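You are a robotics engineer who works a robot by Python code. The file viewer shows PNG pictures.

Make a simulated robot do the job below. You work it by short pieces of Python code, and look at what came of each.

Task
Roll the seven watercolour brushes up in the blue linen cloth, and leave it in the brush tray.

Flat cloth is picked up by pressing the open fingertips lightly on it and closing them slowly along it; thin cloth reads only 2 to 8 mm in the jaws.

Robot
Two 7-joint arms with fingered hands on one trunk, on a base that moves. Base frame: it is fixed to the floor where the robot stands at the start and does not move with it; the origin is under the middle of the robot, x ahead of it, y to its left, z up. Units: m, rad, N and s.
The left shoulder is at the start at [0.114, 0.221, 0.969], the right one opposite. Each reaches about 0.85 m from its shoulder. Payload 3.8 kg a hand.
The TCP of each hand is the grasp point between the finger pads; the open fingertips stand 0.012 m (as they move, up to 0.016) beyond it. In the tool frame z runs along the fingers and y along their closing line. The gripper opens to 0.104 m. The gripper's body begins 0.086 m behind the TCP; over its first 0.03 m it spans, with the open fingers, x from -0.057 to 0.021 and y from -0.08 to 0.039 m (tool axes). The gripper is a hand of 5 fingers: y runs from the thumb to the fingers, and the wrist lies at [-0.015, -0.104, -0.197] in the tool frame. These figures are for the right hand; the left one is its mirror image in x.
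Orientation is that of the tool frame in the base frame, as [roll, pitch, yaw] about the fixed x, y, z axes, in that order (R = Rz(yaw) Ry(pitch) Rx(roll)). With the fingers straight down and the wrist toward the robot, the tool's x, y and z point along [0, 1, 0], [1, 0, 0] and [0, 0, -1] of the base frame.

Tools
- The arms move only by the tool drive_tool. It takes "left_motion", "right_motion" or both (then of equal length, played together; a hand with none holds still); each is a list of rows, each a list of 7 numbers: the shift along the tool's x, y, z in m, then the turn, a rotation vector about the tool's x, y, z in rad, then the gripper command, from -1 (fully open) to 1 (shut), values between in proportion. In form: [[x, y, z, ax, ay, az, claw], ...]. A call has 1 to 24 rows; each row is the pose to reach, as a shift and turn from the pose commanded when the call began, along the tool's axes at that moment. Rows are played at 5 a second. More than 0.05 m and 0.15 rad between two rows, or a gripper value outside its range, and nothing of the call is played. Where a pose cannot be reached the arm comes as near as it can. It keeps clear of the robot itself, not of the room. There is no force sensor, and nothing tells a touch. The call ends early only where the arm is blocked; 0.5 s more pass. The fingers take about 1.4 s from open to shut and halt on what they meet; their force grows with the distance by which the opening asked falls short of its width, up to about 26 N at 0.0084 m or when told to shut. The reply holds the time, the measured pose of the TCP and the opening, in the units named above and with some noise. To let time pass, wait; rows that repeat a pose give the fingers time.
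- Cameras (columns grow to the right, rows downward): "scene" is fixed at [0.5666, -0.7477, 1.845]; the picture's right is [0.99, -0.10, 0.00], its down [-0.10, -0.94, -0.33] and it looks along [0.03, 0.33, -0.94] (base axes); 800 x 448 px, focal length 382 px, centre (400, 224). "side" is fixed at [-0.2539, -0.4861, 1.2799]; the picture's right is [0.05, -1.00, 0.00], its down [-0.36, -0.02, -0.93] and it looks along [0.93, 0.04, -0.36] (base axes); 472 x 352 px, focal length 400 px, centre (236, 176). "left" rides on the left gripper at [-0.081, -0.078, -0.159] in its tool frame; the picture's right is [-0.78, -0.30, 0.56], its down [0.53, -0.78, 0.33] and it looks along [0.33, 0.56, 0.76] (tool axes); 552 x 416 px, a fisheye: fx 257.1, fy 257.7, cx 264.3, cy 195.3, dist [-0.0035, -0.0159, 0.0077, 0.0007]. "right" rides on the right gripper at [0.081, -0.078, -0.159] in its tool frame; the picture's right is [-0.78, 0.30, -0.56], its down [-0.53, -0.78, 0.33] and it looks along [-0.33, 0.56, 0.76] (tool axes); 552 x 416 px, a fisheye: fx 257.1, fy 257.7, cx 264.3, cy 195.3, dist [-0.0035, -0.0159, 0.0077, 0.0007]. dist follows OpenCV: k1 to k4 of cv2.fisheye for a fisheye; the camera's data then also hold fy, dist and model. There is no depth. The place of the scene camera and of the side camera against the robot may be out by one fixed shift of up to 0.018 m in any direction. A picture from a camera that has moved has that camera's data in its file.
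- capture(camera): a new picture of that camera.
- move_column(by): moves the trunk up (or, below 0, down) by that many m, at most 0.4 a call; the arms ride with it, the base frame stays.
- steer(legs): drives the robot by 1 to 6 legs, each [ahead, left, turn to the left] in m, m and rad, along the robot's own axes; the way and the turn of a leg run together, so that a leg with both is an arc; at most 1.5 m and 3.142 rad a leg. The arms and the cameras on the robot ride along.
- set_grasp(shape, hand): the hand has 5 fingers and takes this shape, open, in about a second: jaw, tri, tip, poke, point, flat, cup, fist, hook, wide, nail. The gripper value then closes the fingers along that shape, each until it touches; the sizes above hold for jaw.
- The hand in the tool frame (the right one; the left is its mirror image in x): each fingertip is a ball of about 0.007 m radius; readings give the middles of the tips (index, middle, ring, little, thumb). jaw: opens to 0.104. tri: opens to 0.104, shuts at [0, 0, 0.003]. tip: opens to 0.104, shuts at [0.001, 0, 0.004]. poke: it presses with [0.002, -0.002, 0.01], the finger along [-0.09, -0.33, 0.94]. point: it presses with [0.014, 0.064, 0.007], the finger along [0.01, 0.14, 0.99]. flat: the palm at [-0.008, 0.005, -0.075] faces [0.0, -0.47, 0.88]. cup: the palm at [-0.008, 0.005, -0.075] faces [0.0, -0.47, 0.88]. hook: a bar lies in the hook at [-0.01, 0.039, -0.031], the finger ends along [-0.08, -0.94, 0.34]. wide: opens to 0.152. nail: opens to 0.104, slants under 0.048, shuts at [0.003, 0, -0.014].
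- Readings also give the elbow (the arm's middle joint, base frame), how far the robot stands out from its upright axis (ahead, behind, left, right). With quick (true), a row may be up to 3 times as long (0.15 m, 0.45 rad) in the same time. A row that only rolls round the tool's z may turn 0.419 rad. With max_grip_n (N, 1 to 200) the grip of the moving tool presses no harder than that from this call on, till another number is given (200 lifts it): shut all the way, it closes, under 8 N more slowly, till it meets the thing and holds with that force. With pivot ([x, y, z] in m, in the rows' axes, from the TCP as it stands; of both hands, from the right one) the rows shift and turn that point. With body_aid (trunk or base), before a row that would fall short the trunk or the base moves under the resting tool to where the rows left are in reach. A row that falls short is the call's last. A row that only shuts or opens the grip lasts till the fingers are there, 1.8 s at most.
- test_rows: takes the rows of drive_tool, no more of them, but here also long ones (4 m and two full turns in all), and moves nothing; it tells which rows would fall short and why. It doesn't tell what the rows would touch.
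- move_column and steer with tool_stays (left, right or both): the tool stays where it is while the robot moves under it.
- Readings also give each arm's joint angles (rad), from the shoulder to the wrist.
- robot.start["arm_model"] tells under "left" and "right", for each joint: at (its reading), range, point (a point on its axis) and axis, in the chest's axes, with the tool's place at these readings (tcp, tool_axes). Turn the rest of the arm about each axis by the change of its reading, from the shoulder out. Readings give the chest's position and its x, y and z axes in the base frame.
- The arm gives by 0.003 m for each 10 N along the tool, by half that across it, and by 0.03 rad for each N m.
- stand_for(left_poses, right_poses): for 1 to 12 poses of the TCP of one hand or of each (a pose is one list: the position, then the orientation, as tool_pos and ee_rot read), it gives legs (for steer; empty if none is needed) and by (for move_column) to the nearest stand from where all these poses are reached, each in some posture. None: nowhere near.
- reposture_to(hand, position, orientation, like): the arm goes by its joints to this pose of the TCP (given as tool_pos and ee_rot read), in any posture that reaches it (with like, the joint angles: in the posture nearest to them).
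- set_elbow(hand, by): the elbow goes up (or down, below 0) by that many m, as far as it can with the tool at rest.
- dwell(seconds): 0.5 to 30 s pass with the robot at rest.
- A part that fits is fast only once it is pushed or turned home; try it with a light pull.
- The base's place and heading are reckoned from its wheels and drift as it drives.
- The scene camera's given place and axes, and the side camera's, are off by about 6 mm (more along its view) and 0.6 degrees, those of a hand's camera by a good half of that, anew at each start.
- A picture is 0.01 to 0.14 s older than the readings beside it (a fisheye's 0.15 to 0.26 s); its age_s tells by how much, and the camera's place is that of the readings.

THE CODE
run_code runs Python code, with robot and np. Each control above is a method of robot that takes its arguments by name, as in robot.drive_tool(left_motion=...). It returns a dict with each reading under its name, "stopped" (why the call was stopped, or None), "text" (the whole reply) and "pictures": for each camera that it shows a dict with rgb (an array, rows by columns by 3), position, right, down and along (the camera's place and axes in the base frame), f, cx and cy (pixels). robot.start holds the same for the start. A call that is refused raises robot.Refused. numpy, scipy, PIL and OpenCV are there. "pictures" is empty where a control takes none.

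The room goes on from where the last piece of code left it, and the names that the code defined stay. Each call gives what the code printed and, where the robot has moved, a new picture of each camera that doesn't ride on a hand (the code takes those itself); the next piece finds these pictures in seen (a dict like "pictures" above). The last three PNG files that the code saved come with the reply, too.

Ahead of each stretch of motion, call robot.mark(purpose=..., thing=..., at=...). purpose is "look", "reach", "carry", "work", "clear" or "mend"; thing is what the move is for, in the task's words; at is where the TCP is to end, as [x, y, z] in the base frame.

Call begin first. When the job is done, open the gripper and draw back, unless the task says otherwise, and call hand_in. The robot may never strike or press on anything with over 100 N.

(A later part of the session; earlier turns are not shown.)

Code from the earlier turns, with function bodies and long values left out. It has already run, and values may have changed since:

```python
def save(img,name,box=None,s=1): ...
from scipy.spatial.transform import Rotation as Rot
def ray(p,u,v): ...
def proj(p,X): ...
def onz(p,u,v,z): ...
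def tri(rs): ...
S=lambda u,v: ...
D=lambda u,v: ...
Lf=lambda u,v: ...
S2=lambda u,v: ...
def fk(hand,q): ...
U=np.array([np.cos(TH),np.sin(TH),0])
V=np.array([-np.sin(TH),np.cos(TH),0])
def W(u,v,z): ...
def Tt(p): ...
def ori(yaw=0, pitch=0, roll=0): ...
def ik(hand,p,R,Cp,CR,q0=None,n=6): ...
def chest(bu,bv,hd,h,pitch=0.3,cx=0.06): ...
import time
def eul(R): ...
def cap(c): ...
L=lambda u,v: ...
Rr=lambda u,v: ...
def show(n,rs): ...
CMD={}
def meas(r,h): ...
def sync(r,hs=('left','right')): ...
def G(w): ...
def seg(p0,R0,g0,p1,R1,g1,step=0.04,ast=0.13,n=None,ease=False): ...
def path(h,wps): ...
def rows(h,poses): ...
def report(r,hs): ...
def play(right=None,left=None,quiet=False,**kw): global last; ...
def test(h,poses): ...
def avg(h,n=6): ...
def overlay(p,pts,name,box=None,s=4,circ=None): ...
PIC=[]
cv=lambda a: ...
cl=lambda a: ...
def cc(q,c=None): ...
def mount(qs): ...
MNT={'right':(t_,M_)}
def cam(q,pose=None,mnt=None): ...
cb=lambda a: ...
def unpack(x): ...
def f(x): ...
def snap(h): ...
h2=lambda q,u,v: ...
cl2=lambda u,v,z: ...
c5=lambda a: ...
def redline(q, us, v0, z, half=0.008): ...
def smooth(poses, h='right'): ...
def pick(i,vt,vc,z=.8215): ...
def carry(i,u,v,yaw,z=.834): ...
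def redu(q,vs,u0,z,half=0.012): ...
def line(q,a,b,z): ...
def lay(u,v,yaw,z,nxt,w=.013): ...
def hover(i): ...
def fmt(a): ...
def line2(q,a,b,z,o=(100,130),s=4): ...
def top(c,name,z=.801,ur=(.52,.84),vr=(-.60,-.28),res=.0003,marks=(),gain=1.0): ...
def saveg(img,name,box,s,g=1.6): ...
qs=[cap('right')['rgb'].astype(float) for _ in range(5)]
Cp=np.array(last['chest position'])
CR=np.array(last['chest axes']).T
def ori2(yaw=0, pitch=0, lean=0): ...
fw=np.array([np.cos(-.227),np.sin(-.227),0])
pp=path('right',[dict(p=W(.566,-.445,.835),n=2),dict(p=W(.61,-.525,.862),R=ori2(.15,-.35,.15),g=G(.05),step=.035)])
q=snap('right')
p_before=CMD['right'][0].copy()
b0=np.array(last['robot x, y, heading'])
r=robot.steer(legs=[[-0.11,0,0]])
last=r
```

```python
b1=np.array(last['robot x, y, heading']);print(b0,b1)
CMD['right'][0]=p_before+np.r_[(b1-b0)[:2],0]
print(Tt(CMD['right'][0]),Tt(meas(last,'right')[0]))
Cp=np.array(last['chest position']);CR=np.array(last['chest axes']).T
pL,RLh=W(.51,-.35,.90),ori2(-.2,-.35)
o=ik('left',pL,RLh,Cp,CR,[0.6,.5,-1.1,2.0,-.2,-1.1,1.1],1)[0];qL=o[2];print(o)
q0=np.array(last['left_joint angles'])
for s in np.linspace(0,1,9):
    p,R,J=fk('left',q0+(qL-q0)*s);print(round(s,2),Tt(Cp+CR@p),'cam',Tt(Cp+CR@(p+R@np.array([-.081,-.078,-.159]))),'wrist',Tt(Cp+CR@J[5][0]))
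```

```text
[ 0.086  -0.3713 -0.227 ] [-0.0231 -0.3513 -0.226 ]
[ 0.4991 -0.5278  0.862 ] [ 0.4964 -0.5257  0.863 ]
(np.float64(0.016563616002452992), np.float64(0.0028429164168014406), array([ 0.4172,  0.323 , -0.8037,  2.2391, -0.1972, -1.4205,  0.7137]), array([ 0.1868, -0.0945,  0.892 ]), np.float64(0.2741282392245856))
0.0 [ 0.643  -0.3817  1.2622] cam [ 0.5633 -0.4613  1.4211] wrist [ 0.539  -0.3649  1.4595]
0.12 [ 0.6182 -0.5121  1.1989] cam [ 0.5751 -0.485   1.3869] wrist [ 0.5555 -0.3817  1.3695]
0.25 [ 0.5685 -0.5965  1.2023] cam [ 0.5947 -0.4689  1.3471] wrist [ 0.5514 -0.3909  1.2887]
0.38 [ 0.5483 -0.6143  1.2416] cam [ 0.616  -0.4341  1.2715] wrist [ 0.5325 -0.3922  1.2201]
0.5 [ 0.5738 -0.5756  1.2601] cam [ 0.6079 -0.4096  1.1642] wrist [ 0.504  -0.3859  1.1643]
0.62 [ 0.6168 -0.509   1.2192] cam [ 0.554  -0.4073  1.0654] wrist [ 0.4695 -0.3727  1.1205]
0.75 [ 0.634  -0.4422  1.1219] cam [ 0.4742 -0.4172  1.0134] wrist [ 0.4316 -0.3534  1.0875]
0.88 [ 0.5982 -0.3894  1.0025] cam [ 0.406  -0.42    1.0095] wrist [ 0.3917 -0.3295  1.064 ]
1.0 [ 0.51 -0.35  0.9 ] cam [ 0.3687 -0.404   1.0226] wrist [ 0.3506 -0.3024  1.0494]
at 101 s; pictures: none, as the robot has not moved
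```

```python
CMD['right'][0]=W(.4993,-.5245,.8625)
pL=W(.51,-.34,.885)
robot.mark(purpose='reach',thing='near corners of the blue linen cloth',at=list(pL))
r=robot.set_grasp(shape='tri',hand='left')
r=robot.reposture_to(hand='left',position=list(map(float,pL)),orientation=list(map(float,eul(RLh))),like=[0.55,0.5,-1.05,2.2,-0.15,-1.3,1.0]);last=r;print(r['text'])
CMD['left']=[pL,RLh,-1.]
report(r,['left','right'])
qL_=snap('left');qR_=snap('right')
save(qL_['rgb'],'a.png',None,2);save(qR_['rgb'],'b.png',None,2)
```

```text
time: 107.1
left_tool_pos: [0.4286, -0.4376, 0.885]
left_ee_rot: [2.793, -0.001, 1.164]
left_width: 0.1019
left_shape: tri
left_fingertips: [[-0.009, 0.0589, 0.0033], [0.0086, 0.0583, 0.0036], [0.0251, -0.0068, -0.0553], [0.037, -0.0077, -0.0618], [0.0004, -0.0597, 0.0019]]
left_joint angles: [0.565, 0.508, -0.953, 2.236, -0.112, -1.396, 0.93]
left_elbow: [0.2282, -0.0531, 0.9257]
right_tool_pos: [0.3769, -0.6173, 0.8637]
right_ee_rot: [2.797, -0.148, 1.511]
right_width: 0.0482
right_shape: tri
right_fingertips: [[0.0092, 0.0323, 0.0044], [-0.0088, 0.0321, 0.0043], [-0.0252, -0.0065, -0.0556], [-0.0354, -0.0083, -0.0624], [0.0, -0.0332, 0.003]]
right_joint angles: [0.916, 1.354, -1.321, 2.377, 0.079, -0.799, 1.504]
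right_elbow: [-0.0195, -0.8616, 1.0984]
trunk travel left (down, up): [-0.235, 0.221]
robot x, y, heading: [-0.023, -0.3514, -0.226]
stands out: [0.531, 0.364, 0.408, 0.568]
chest position: [-0.0164, -0.3482, 1.1624]
chest axes: [[0.9663, -0.2226, -0.129], [0.2245, 0.9745, 0.0001], [0.1257, -0.029, 0.9916]]
left t 107.1 at [ 0.5094 -0.3402  0.885 ] err [-0.0006 -0.0002  0.    ] rot err [0.001 0.001 0.   ] w 0.1019 q [0.565, 0.508, -0.953, 2.236, -0.112, -1.396, 0.93] elbow [ 0.23 -0.01  0.93]
right t 107.1 at [ 0.4957 -0.5267  0.8637] err [-0.0036 -0.0022  0.0012] rot err [ 0.005 -0.003  0.002] w 0.0482 q [0.916, 1.354, -1.321, 2.377, 0.079, -0.799, 1.504] elbow [ 0.16 -0.85  1.1 ]
at 107 s; pictures: scene, side, a.png, b.png
```

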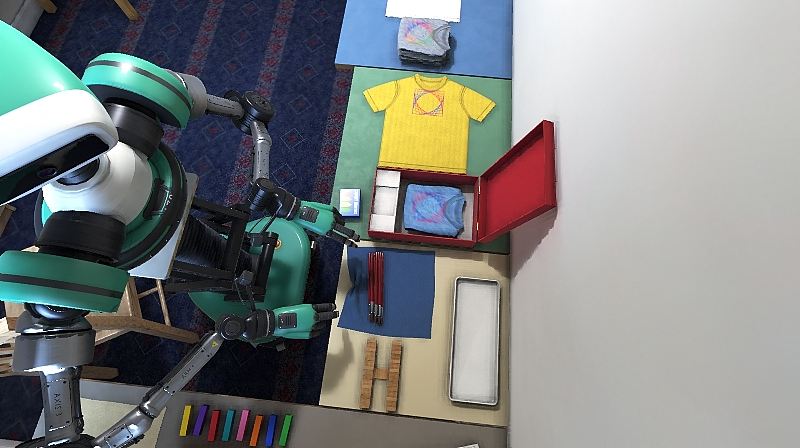

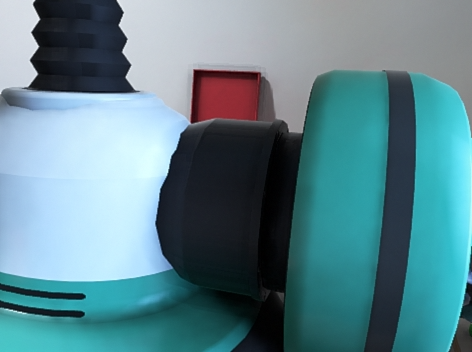

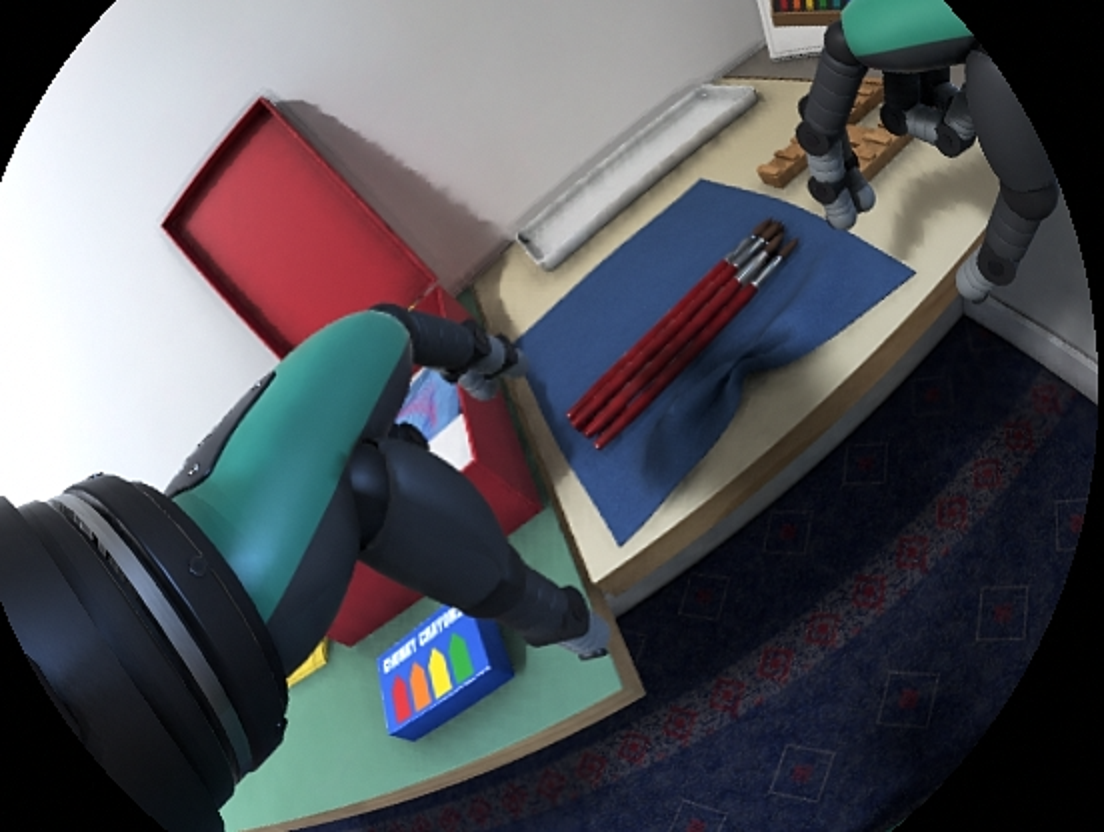

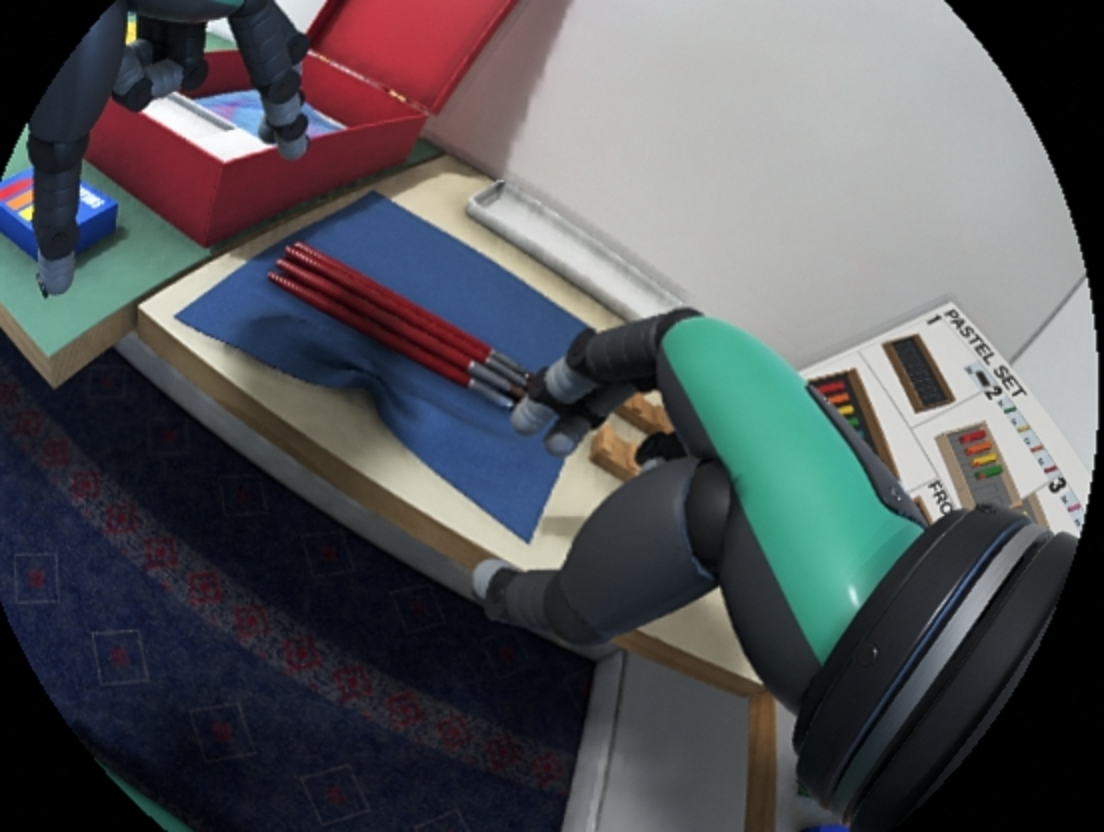

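```python
ql0=[q for q in PIC if q['h']=='left']
tL,ML=mount([qL_]);print(tL,ML.T)
MNT['left']=(np.array([-0.081,-0.078,-0.159]),ML)
def tipsW(h,r=None):
    r=r or last;return [CMD[h][0]+CMD[h][1]@np.array(t) for t in r[h+'_fingertips']]
pts=[tipsW(h)[i] for h in ('left','right') for i in (0,1,4)]
overlay(cam(qL_),pts,'a.png',(220,60,540,340),4,0.007)
overlay(cam(qR_),pts,'b.png',(0,50,320,330),4,0.007)
```

```text
[-0.0805 -0.079  -0.1582] [[-0.7769 -0.2954  0.5561]
 [ 0.5343 -0.7765  0.334 ]
 [ 0.3332  0.5566  0.7611]]
at 107 s; pictures: a.png, b.png
```

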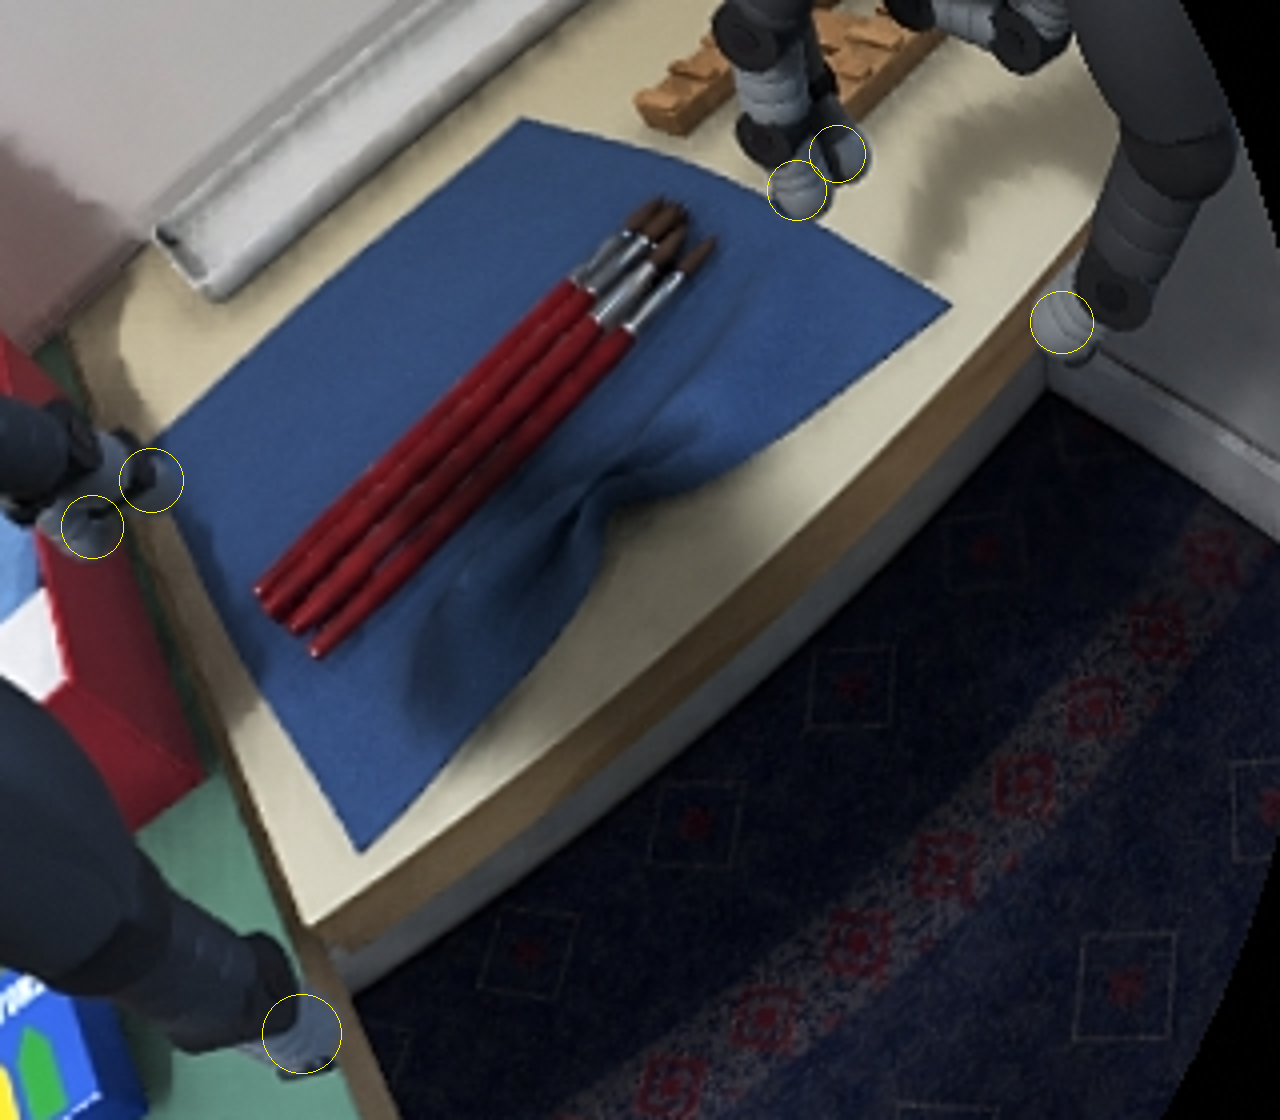

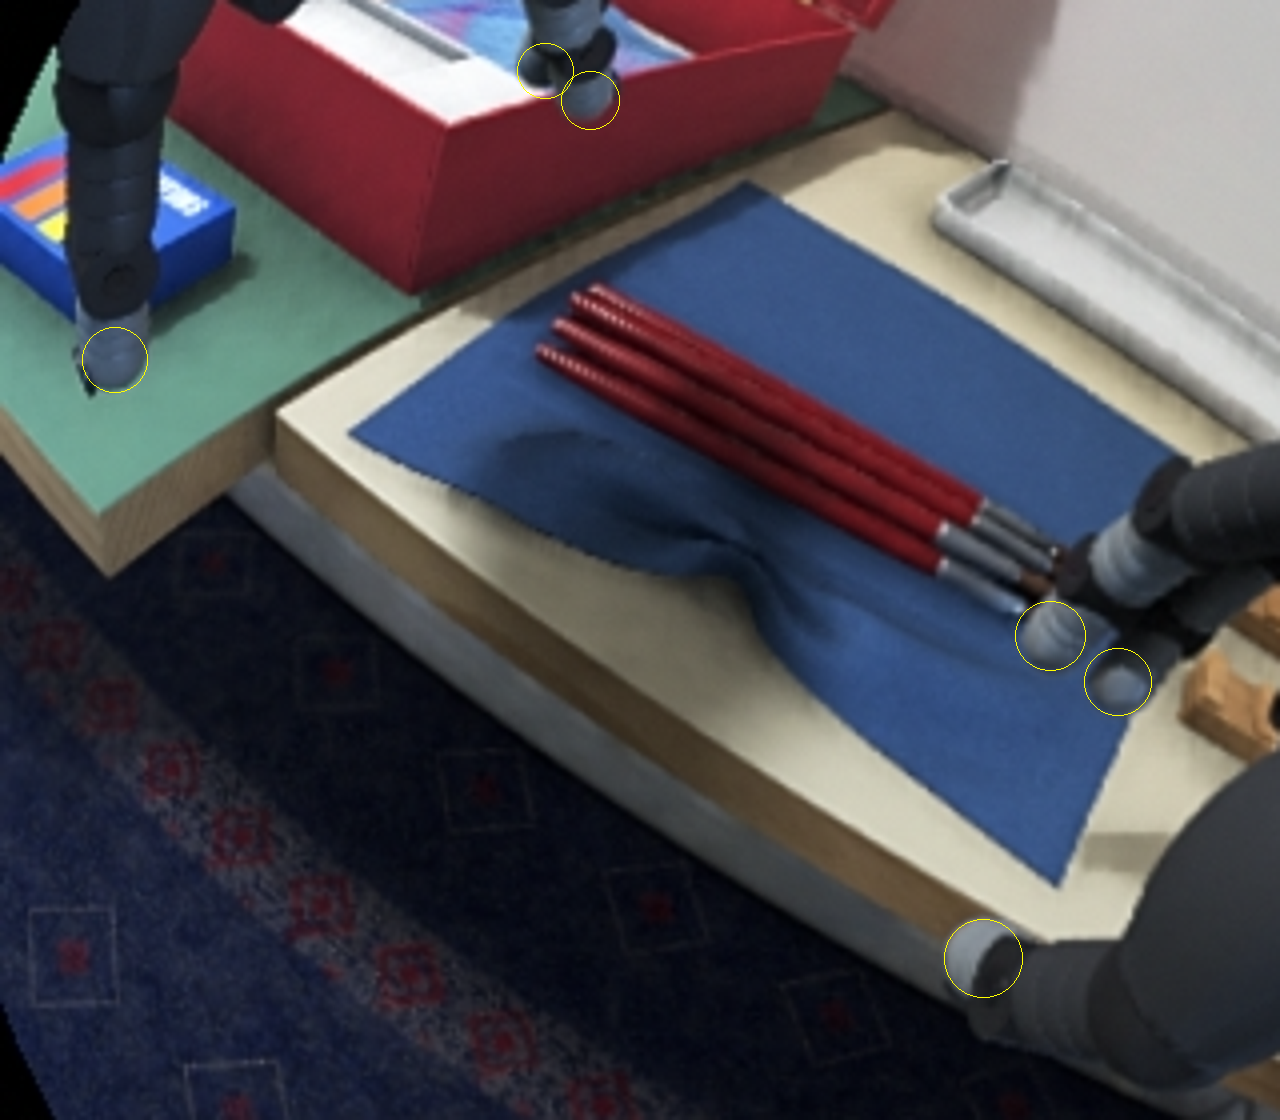

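```python
La=lambda u,v:ray(cam(qL_),220+u/4-.5,60+v/4-.5);Rb=lambda u,v:ray(cam(qR_),u/4-.5,50+v/4-.5)
show('NL',[La(361,853),Rb(348,433)]);show('NR',[La(952,305),Rb(1058,887)]);show('tableNL',[La(311,925),Rb(278,411)]);show('butt',[La(315,654),Rb(541,351)]);show('notch',[La(612,513),Rb(738,580)])
top(cam(qL_),'a.png',ur=(.49,.68),vr=(-.58,-.29),res=.0003,gain=1.3)
top(cam(qR_),'b.png',ur=(.49,.68),vr=(-.58,-.29),res=.0003,gain=1.3)
```

```text
NL [ 0.5236 -0.3365  0.8077] [0.0003 0.0003]
NR [ 0.5307 -0.5537  0.8023] [0.0005 0.0005]
tableNL [ 0.5145 -0.3168  0.8079] [0.0004 0.0004]
butt [ 0.5892 -0.3524  0.8111] [0.0007 0.0007]
notch [ 0.5654 -0.4424  0.8011] [0.0011 0.0011]
at 107 s; pictures: a.png, b.png
```

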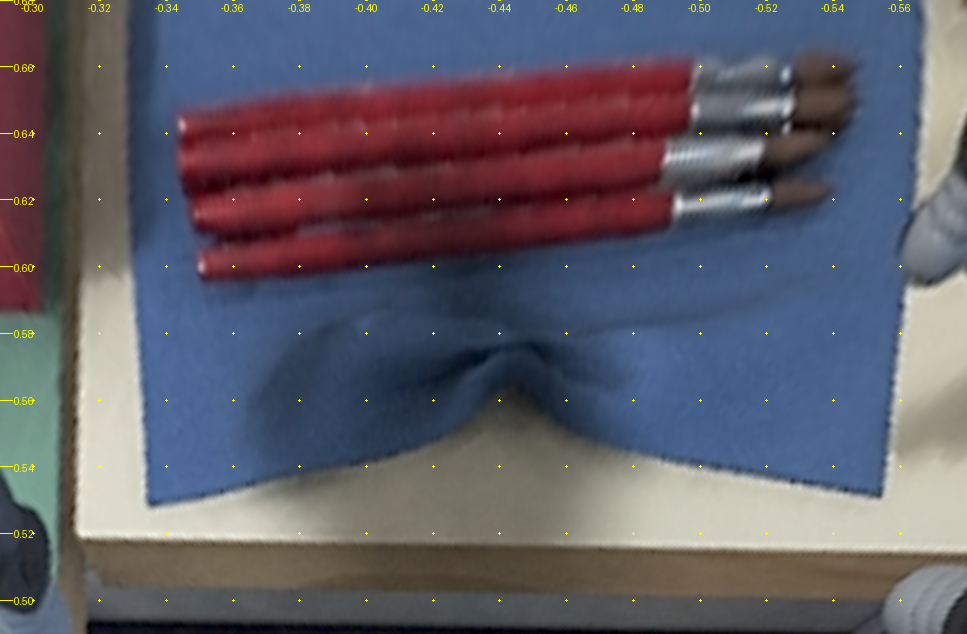

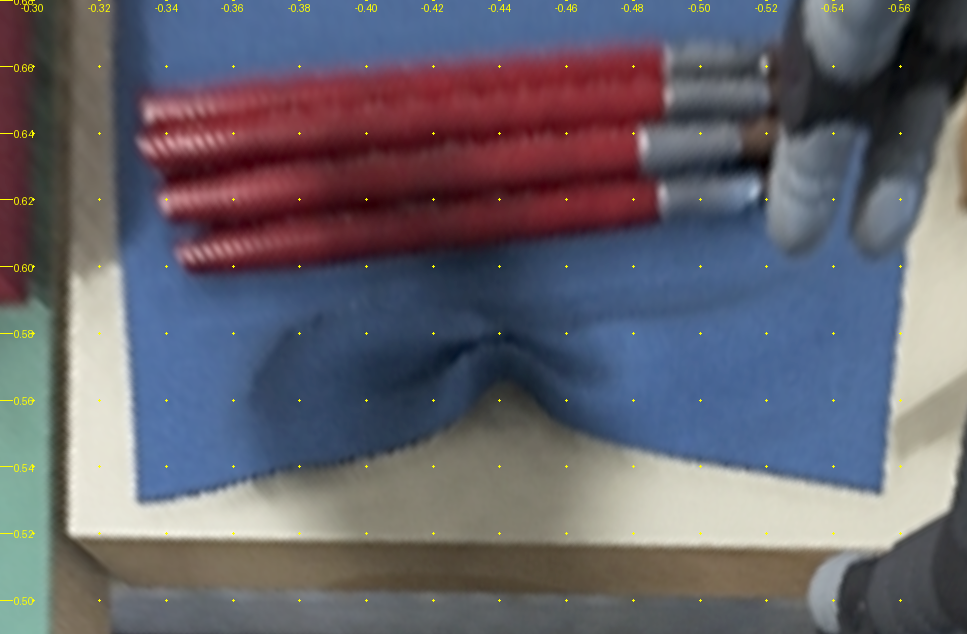

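```python
def byF(F,R,w): return dict(p=W(*F)-R@np.array([0,w/2+.007,.0037]),R=R,g=G(w))
def byT(T_,R,w): return dict(p=W(*T_)-R@np.array([0,-(w/2+.007),.0025]),R=R,g=G(w))
def both(wl,wr,**kw):
    a=path('left',wl);b=path('right',wr);assert len(a)==len(b),(len(a),len(b))
    r=play(right=b,left=a,**kw)
    for h in ('left','right'): print(h,'tips',np.array([Tt(tipsW(h)[i]) for i in (0,1,4)]).round(4).tolist(),[r[h+'_fingertips'][i] for i in (0,1,4)])
    return r
RLs,RRs=ori2(-.15,-.5,0),ori2(.15,-.5,.15)
wl=[dict(byF((.5615,-.360,.835),RLs,.05),n=4),dict(byF((.5615,-.360,.815),RLs,.05),n=1),dict(byF((.5615,-.360,.8063),RLs,.05),n=2)]
wr=[dict(byF((.563,-.528,.835),RRs,.05),n=4),dict(byF((.563,-.528,.816),RRs,.05),n=1),dict(byF((.563,-.528,.8075),RRs,.05),n=2)]
print(robot.test_rows(left_motion=rows('left',path('left',wl)),right_motion=rows('right',path('right',wr)))['text'])
r=both(wl,wr)
qL_=snap('left');qR_=snap('right')
saveg(qL_['rgb'],'a.png',(200,60,552,330),3,1.2);saveg(qR_['rgb'],'b.png',(0,50,352,330),3,1.2)
```

```text
every row is in reach
left fingertips at the last pose, as now bent (base frame): [[0.493, -0.484, 0.819], [0.501, -0.468, 0.819], [0.426, -0.423, 0.839], [0.426, -0.41, 0.845], [0.399, -0.439, 0.764]]
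right fingertips at the last pose, as now bent (base frame): [[0.439, -0.624, 0.809], [0.438, -0.642, 0.806], [0.374, -0.659, 0.838], [0.37, -0.67, 0.841], [0.382, -0.625, 0.778]]
right t 108.9 at [ 0.5282 -0.5318  0.797 ] err [-0.005  -0.0011  0.0015] rot err [-0.002 -0.004  0.001] w 0.0481 q [0.717, 1.203, -1.318, 2.128, -0.445, -0.716, 1.822] elbow [ 0.17 -0.83  1.05]
left t 108.9 at [ 0.5323 -0.3555  0.7962] err [0.0003 0.0001 0.002 ] rot err [-0.007  0.001 -0.002] w 0.0502 q [0.45, 0.461, -1.072, 1.962, -0.524, -1.115, 1.194] elbow [ 0.2  -0.02  0.9 ]
left tips [[0.5603, -0.3683, 0.806], [0.5639, -0.352, 0.8061], [0.5051, -0.3512, 0.7763]] [[-0.0084, 0.0319, 0.004], [0.0083, 0.0329, 0.0044], [0.0003, -0.0325, 0.0027]]
right tips [[0.5622, -0.5188, 0.8084], [0.5647, -0.5365, 0.8057], [0.5054, -0.5321, 0.7772]] [[0.0092, 0.0323, 0.0044], [-0.0088, 0.0321, 0.0043], [0.0, -0.0332, 0.003]]
at 109 s; pictures: scene, side, a.png, b.png
```

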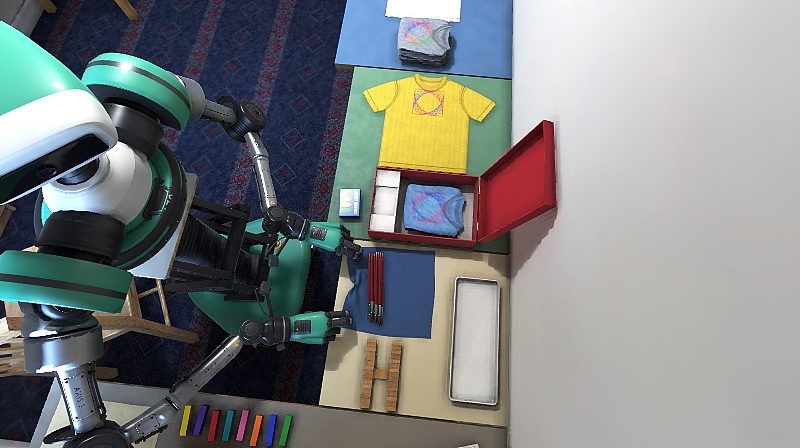

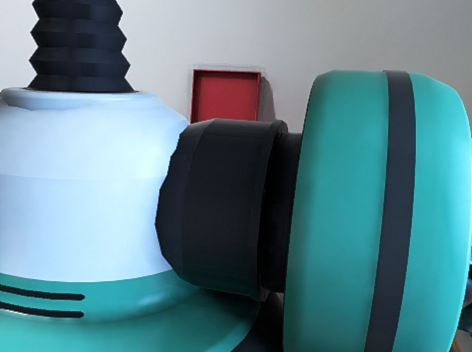

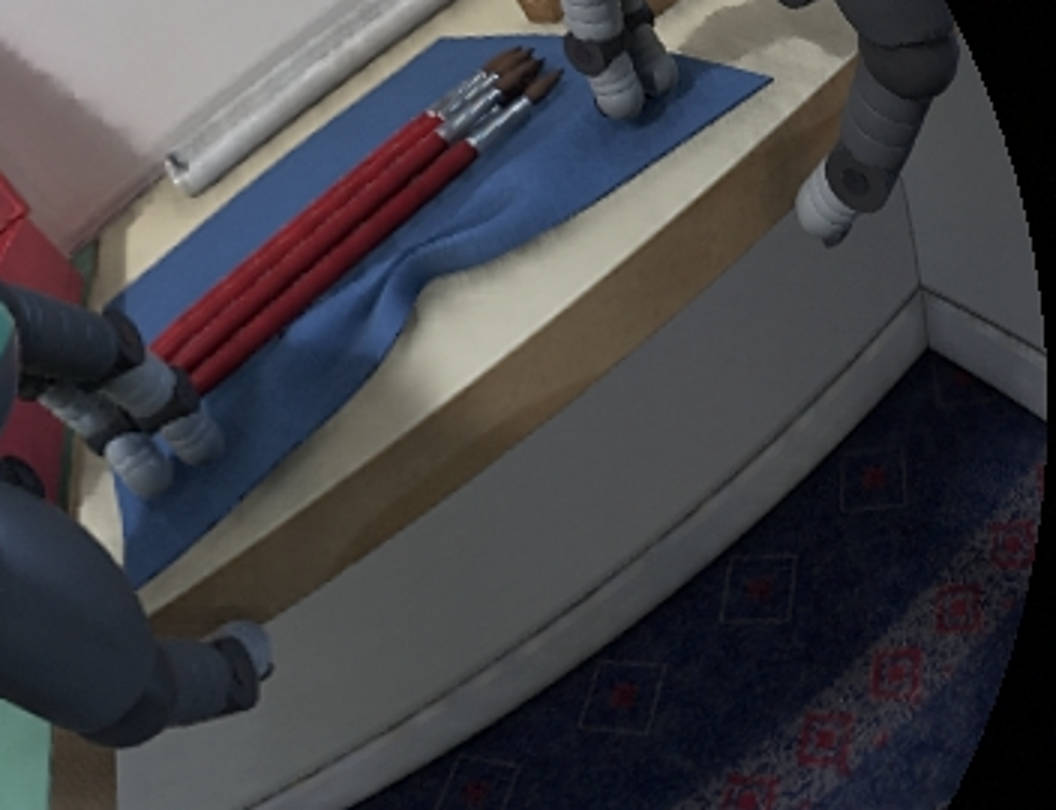

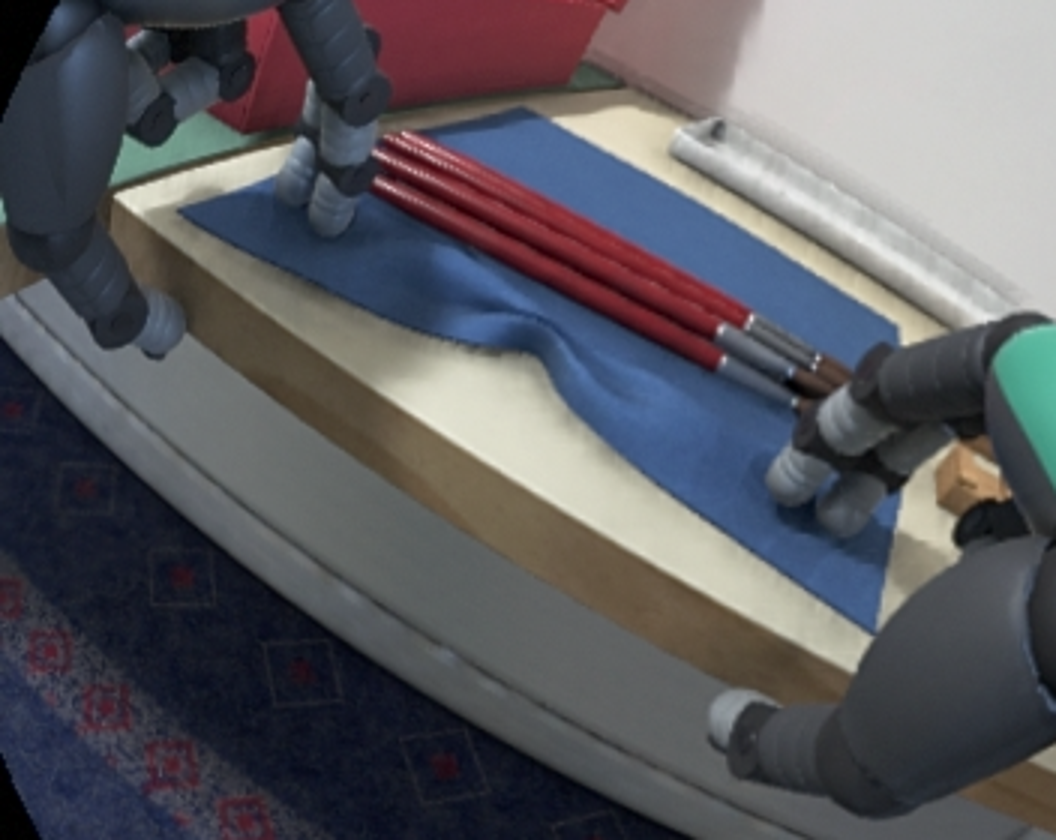

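```python
robot.mark(purpose='work',thing='near corners of the blue linen cloth',at=list(W(.505,-.53,.797)))
r=both([dict(byF((.534,-.355,.8063),RLs,.05),n=5)],[dict(byF((.531,-.533,.8072),RRs,.05),n=5)])
qL_=snap('left');qR_=snap('right')
saveg(qL_['rgb'],'a.png',(200,60,552,330),3,1.2);saveg(qR_['rgb'],'b.png',(0,50,352,330),3,1.2)
top(cap('scene'),'c.png',ur=(.48,.70),vr=(-.58,-.30),res=.0004,gain=1.4)
```

```text
right t 110.4 at [ 0.4961 -0.538   0.7986] err [-0.0051 -0.0024  0.0034] rot err [-0.002 -0.004  0.001] w 0.0498 q [0.646, 1.274, -1.318, 2.213, -0.538, -0.749, 1.887] elbow [ 0.15 -0.84  1.06]
left t 110.4 at [ 0.5062 -0.3511  0.7962] err [ 0.0017 -0.0005  0.002 ] rot err [-0.007  0.001 -0.002] w 0.0498 q [0.389, 0.499, -1.084, 2.042, -0.572, -1.143, 1.206] elbow [ 0.18 -0.01  0.9 ]
left tips [[0.5328, -0.3633, 0.806], [0.5367, -0.3461, 0.8068], [0.4771, -0.3464, 0.776]] [[-0.0084, 0.0319, 0.004], [0.0092, 0.0334, 0.0039], [0.0, -0.033, 0.0027]]
right tips [[0.5302, -0.5238, 0.8081], [0.5326, -0.5408, 0.8067], [0.4734, -0.5371, 0.7769]] [[0.0092, 0.0323, 0.0044], [-0.0079, 0.0327, 0.0033], [0.0, -0.0332, 0.003]]
at 110 s; pictures: scene, side, a.png, b.png, c.png
```

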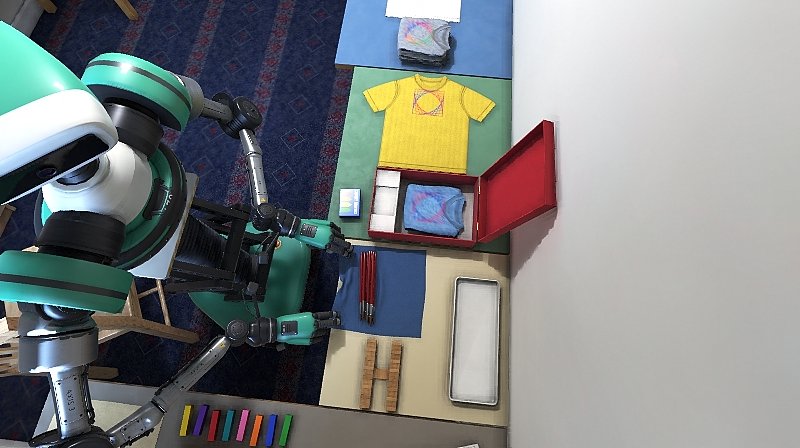

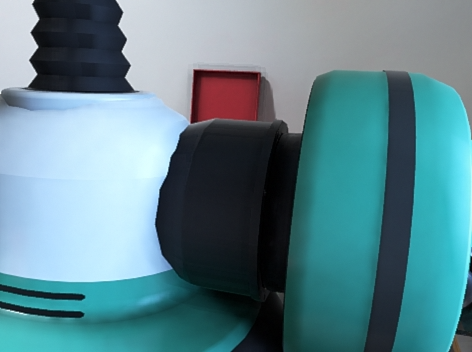

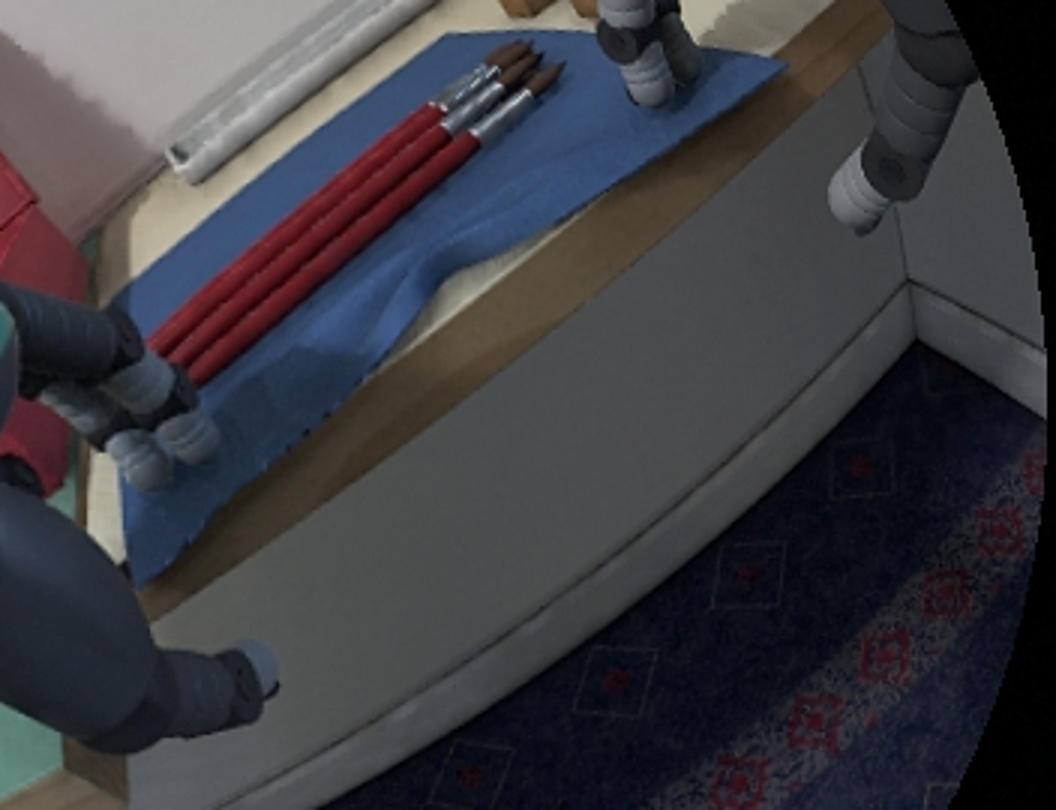

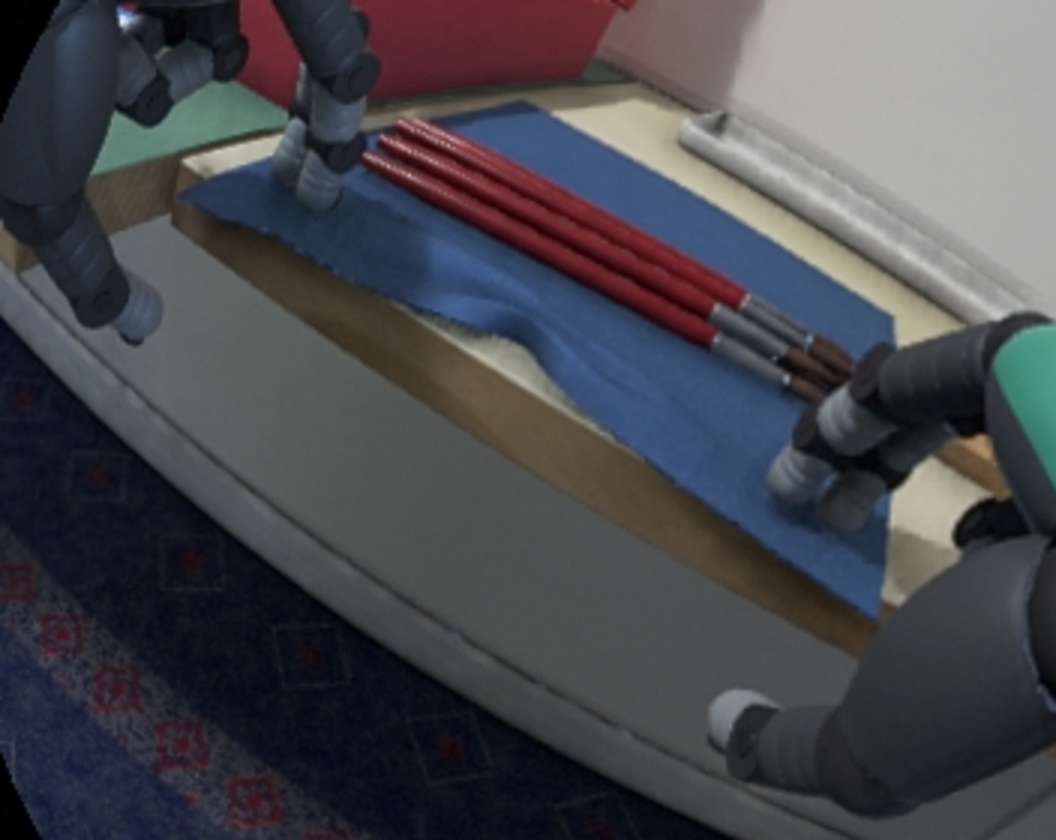

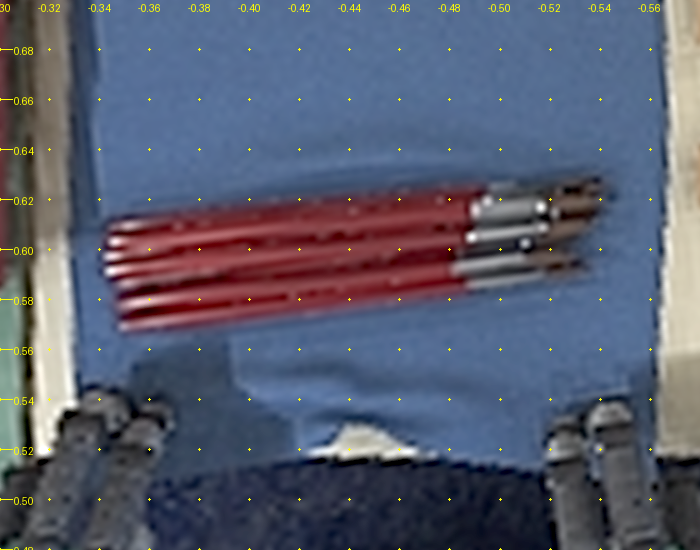

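```python
La=lambda u,v:ray(cam(qL_),200+u/3-.5,60+v/3-.5);Rb=lambda u,v:ray(cam(qR_),u/3-.5,50+v/3-.5)
show('NL',[La(135,590),Rb(179,198)]);show('NR',[La(787,64),Rb(877,620)])
top(cam(qL_),'a.png',ur=(.47,.60),vr=(-.58,-.29),res=.0003,gain=1.3)
top(cam(qR_),'b.png',ur=(.47,.60),vr=(-.58,-.29),res=.0003,gain=1.3)
```

```text
NL [ 0.5027 -0.3304  0.7985] [0.0006 0.0006]
NR [ 0.5082 -0.5614  0.7961] [0.0006 0.0006]
at 110 s; pictures: a.png, b.png
```

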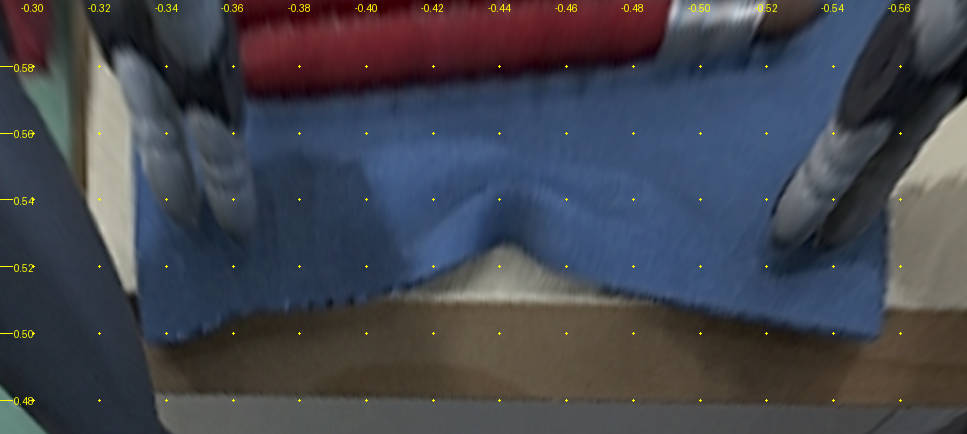

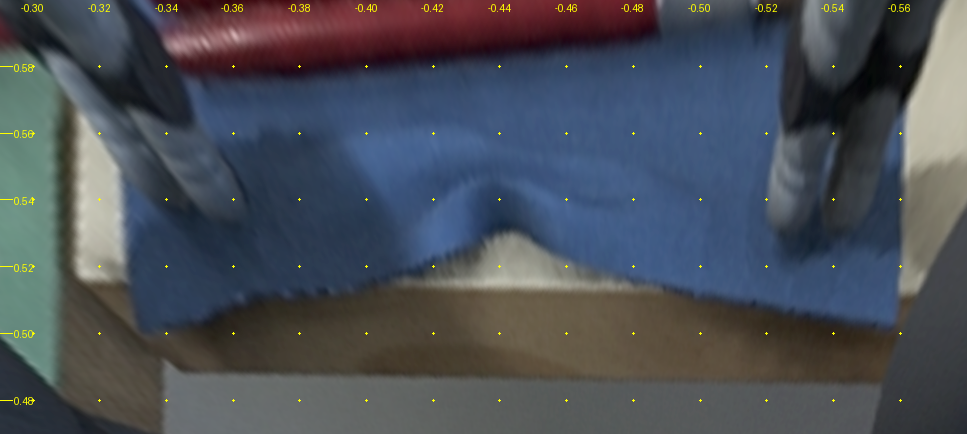

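```python
FL,FR=(.528,-.354,.8063),(.524,-.534,.8072)
OL=lambda p:ori2(-.15,p,0);OR=lambda p:ori2(.15,p,.15)
r=both([dict(byF(FL,OL(-.6),.03),n=3),dict(byF(FL,OL(-.6),.012),n=3)],[dict(byF(FR,OR(-.6),.03),n=3),dict(byF(FR,OR(-.6),.012),n=3)],max_grip_n=8)
time.sleep(.3)
qL_=snap('left');qR_=snap('right')
saveg(qL_['rgb'],'a.png',(200,20,552,300),3,1.3);saveg(qR_['rgb'],'b.png',(0,40,352,320),3,1.3)
```

```text
right t 112.2 at [ 0.5066 -0.537   0.8045] err [-0.0046 -0.0018  0.0015] rot err [-0.    -0.003 -0.003] w 0.0137 q [0.604, 1.253, -1.299, 2.185, -0.71, -0.777, 1.998] elbow [ 0.15 -0.84  1.06]
left t 112.2 at [ 0.5162 -0.354   0.8025] err [ 0.0008 -0.0019  0.0005] rot err [ 0.002 -0.003 -0.003] w 0.0158 q [0.38, 0.496, -1.089, 2.014, -0.691, -1.091, 1.272] elbow [ 0.18 -0.01  0.9 ]
left tips [[0.5277, -0.3634, 0.8065], [0.5326, -0.3458, 0.808], [0.5052, -0.3507, 0.7907]] [[-0.0093, 0.014, 0.0042], [0.0088, 0.0167, 0.0042], [-0.0001, -0.0148, 0.0036]]
right tips [[0.5229, -0.5252, 0.8088], [0.5272, -0.5419, 0.8073], [0.5013, -0.5347, 0.793]] [[0.009, 0.0134, 0.0036], [-0.0082, 0.0154, 0.0037], [0.0005, -0.0138, 0.0029]]
at 113 s; pictures: scene, side, a.png, b.png
```

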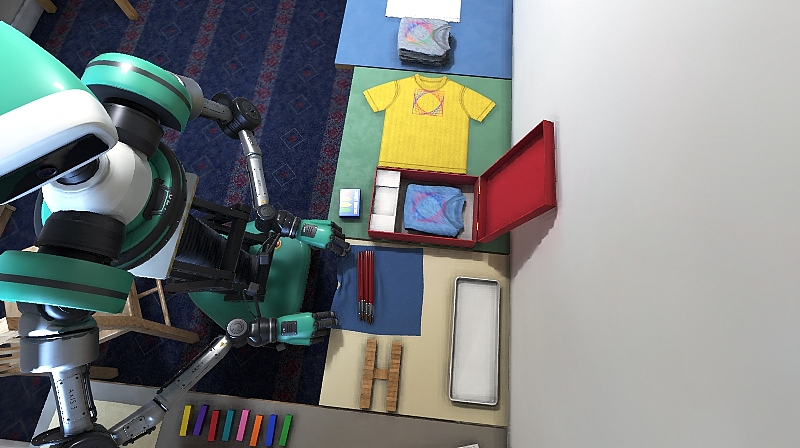

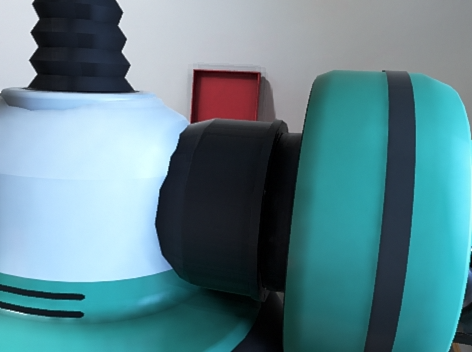

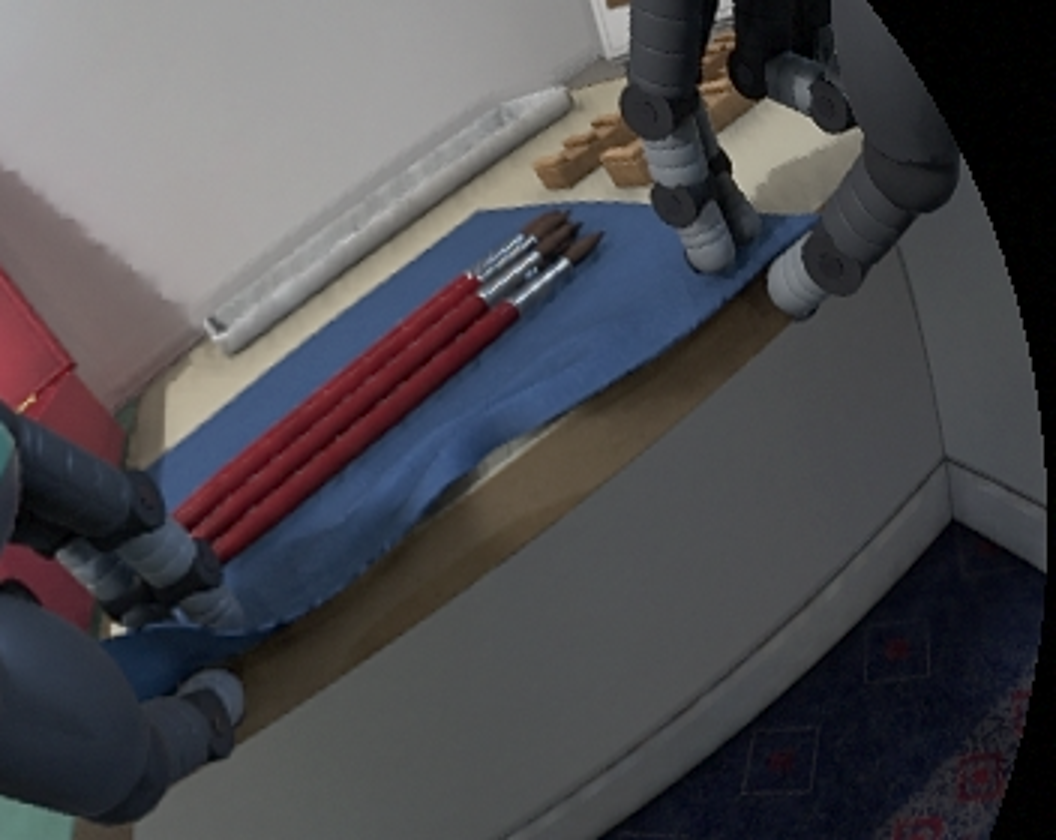

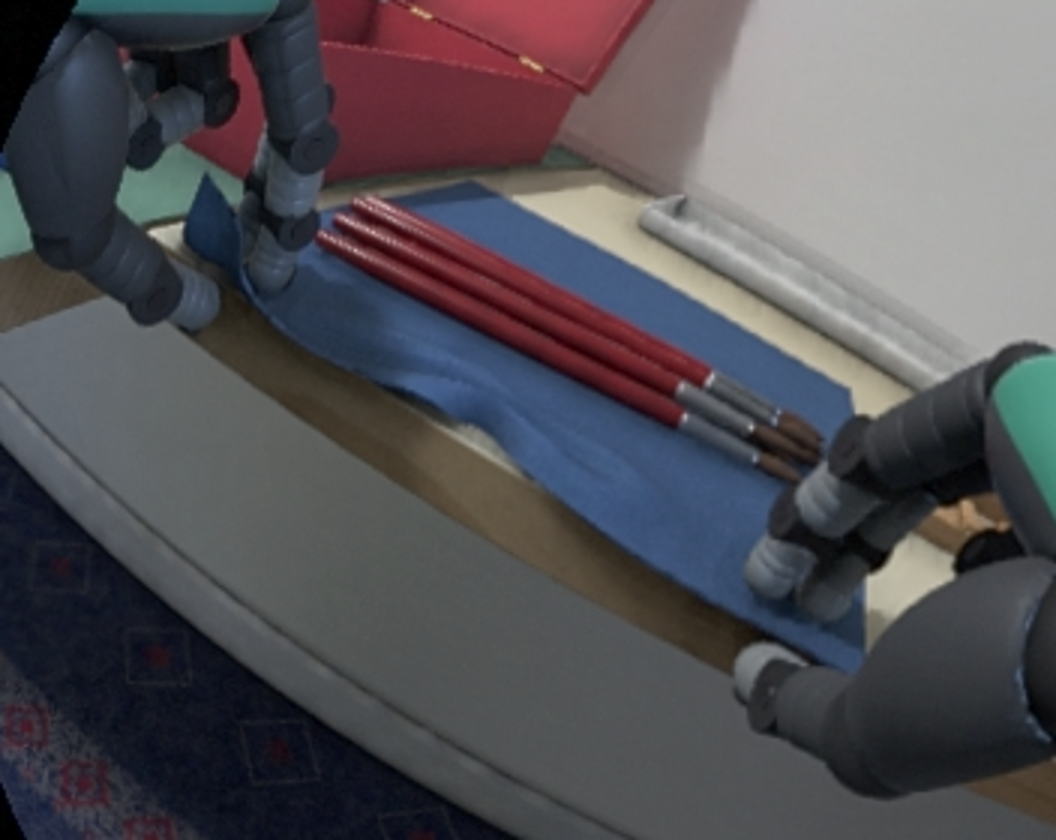

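```python
saveg(qL_['rgb'],'a.png',(405,65,495,140),11,1.5);saveg(qR_['rgb'],'b.png',(220,205,310,290),11,1.5)
```

```text
at 113 s; pictures: a.png, b.png
```

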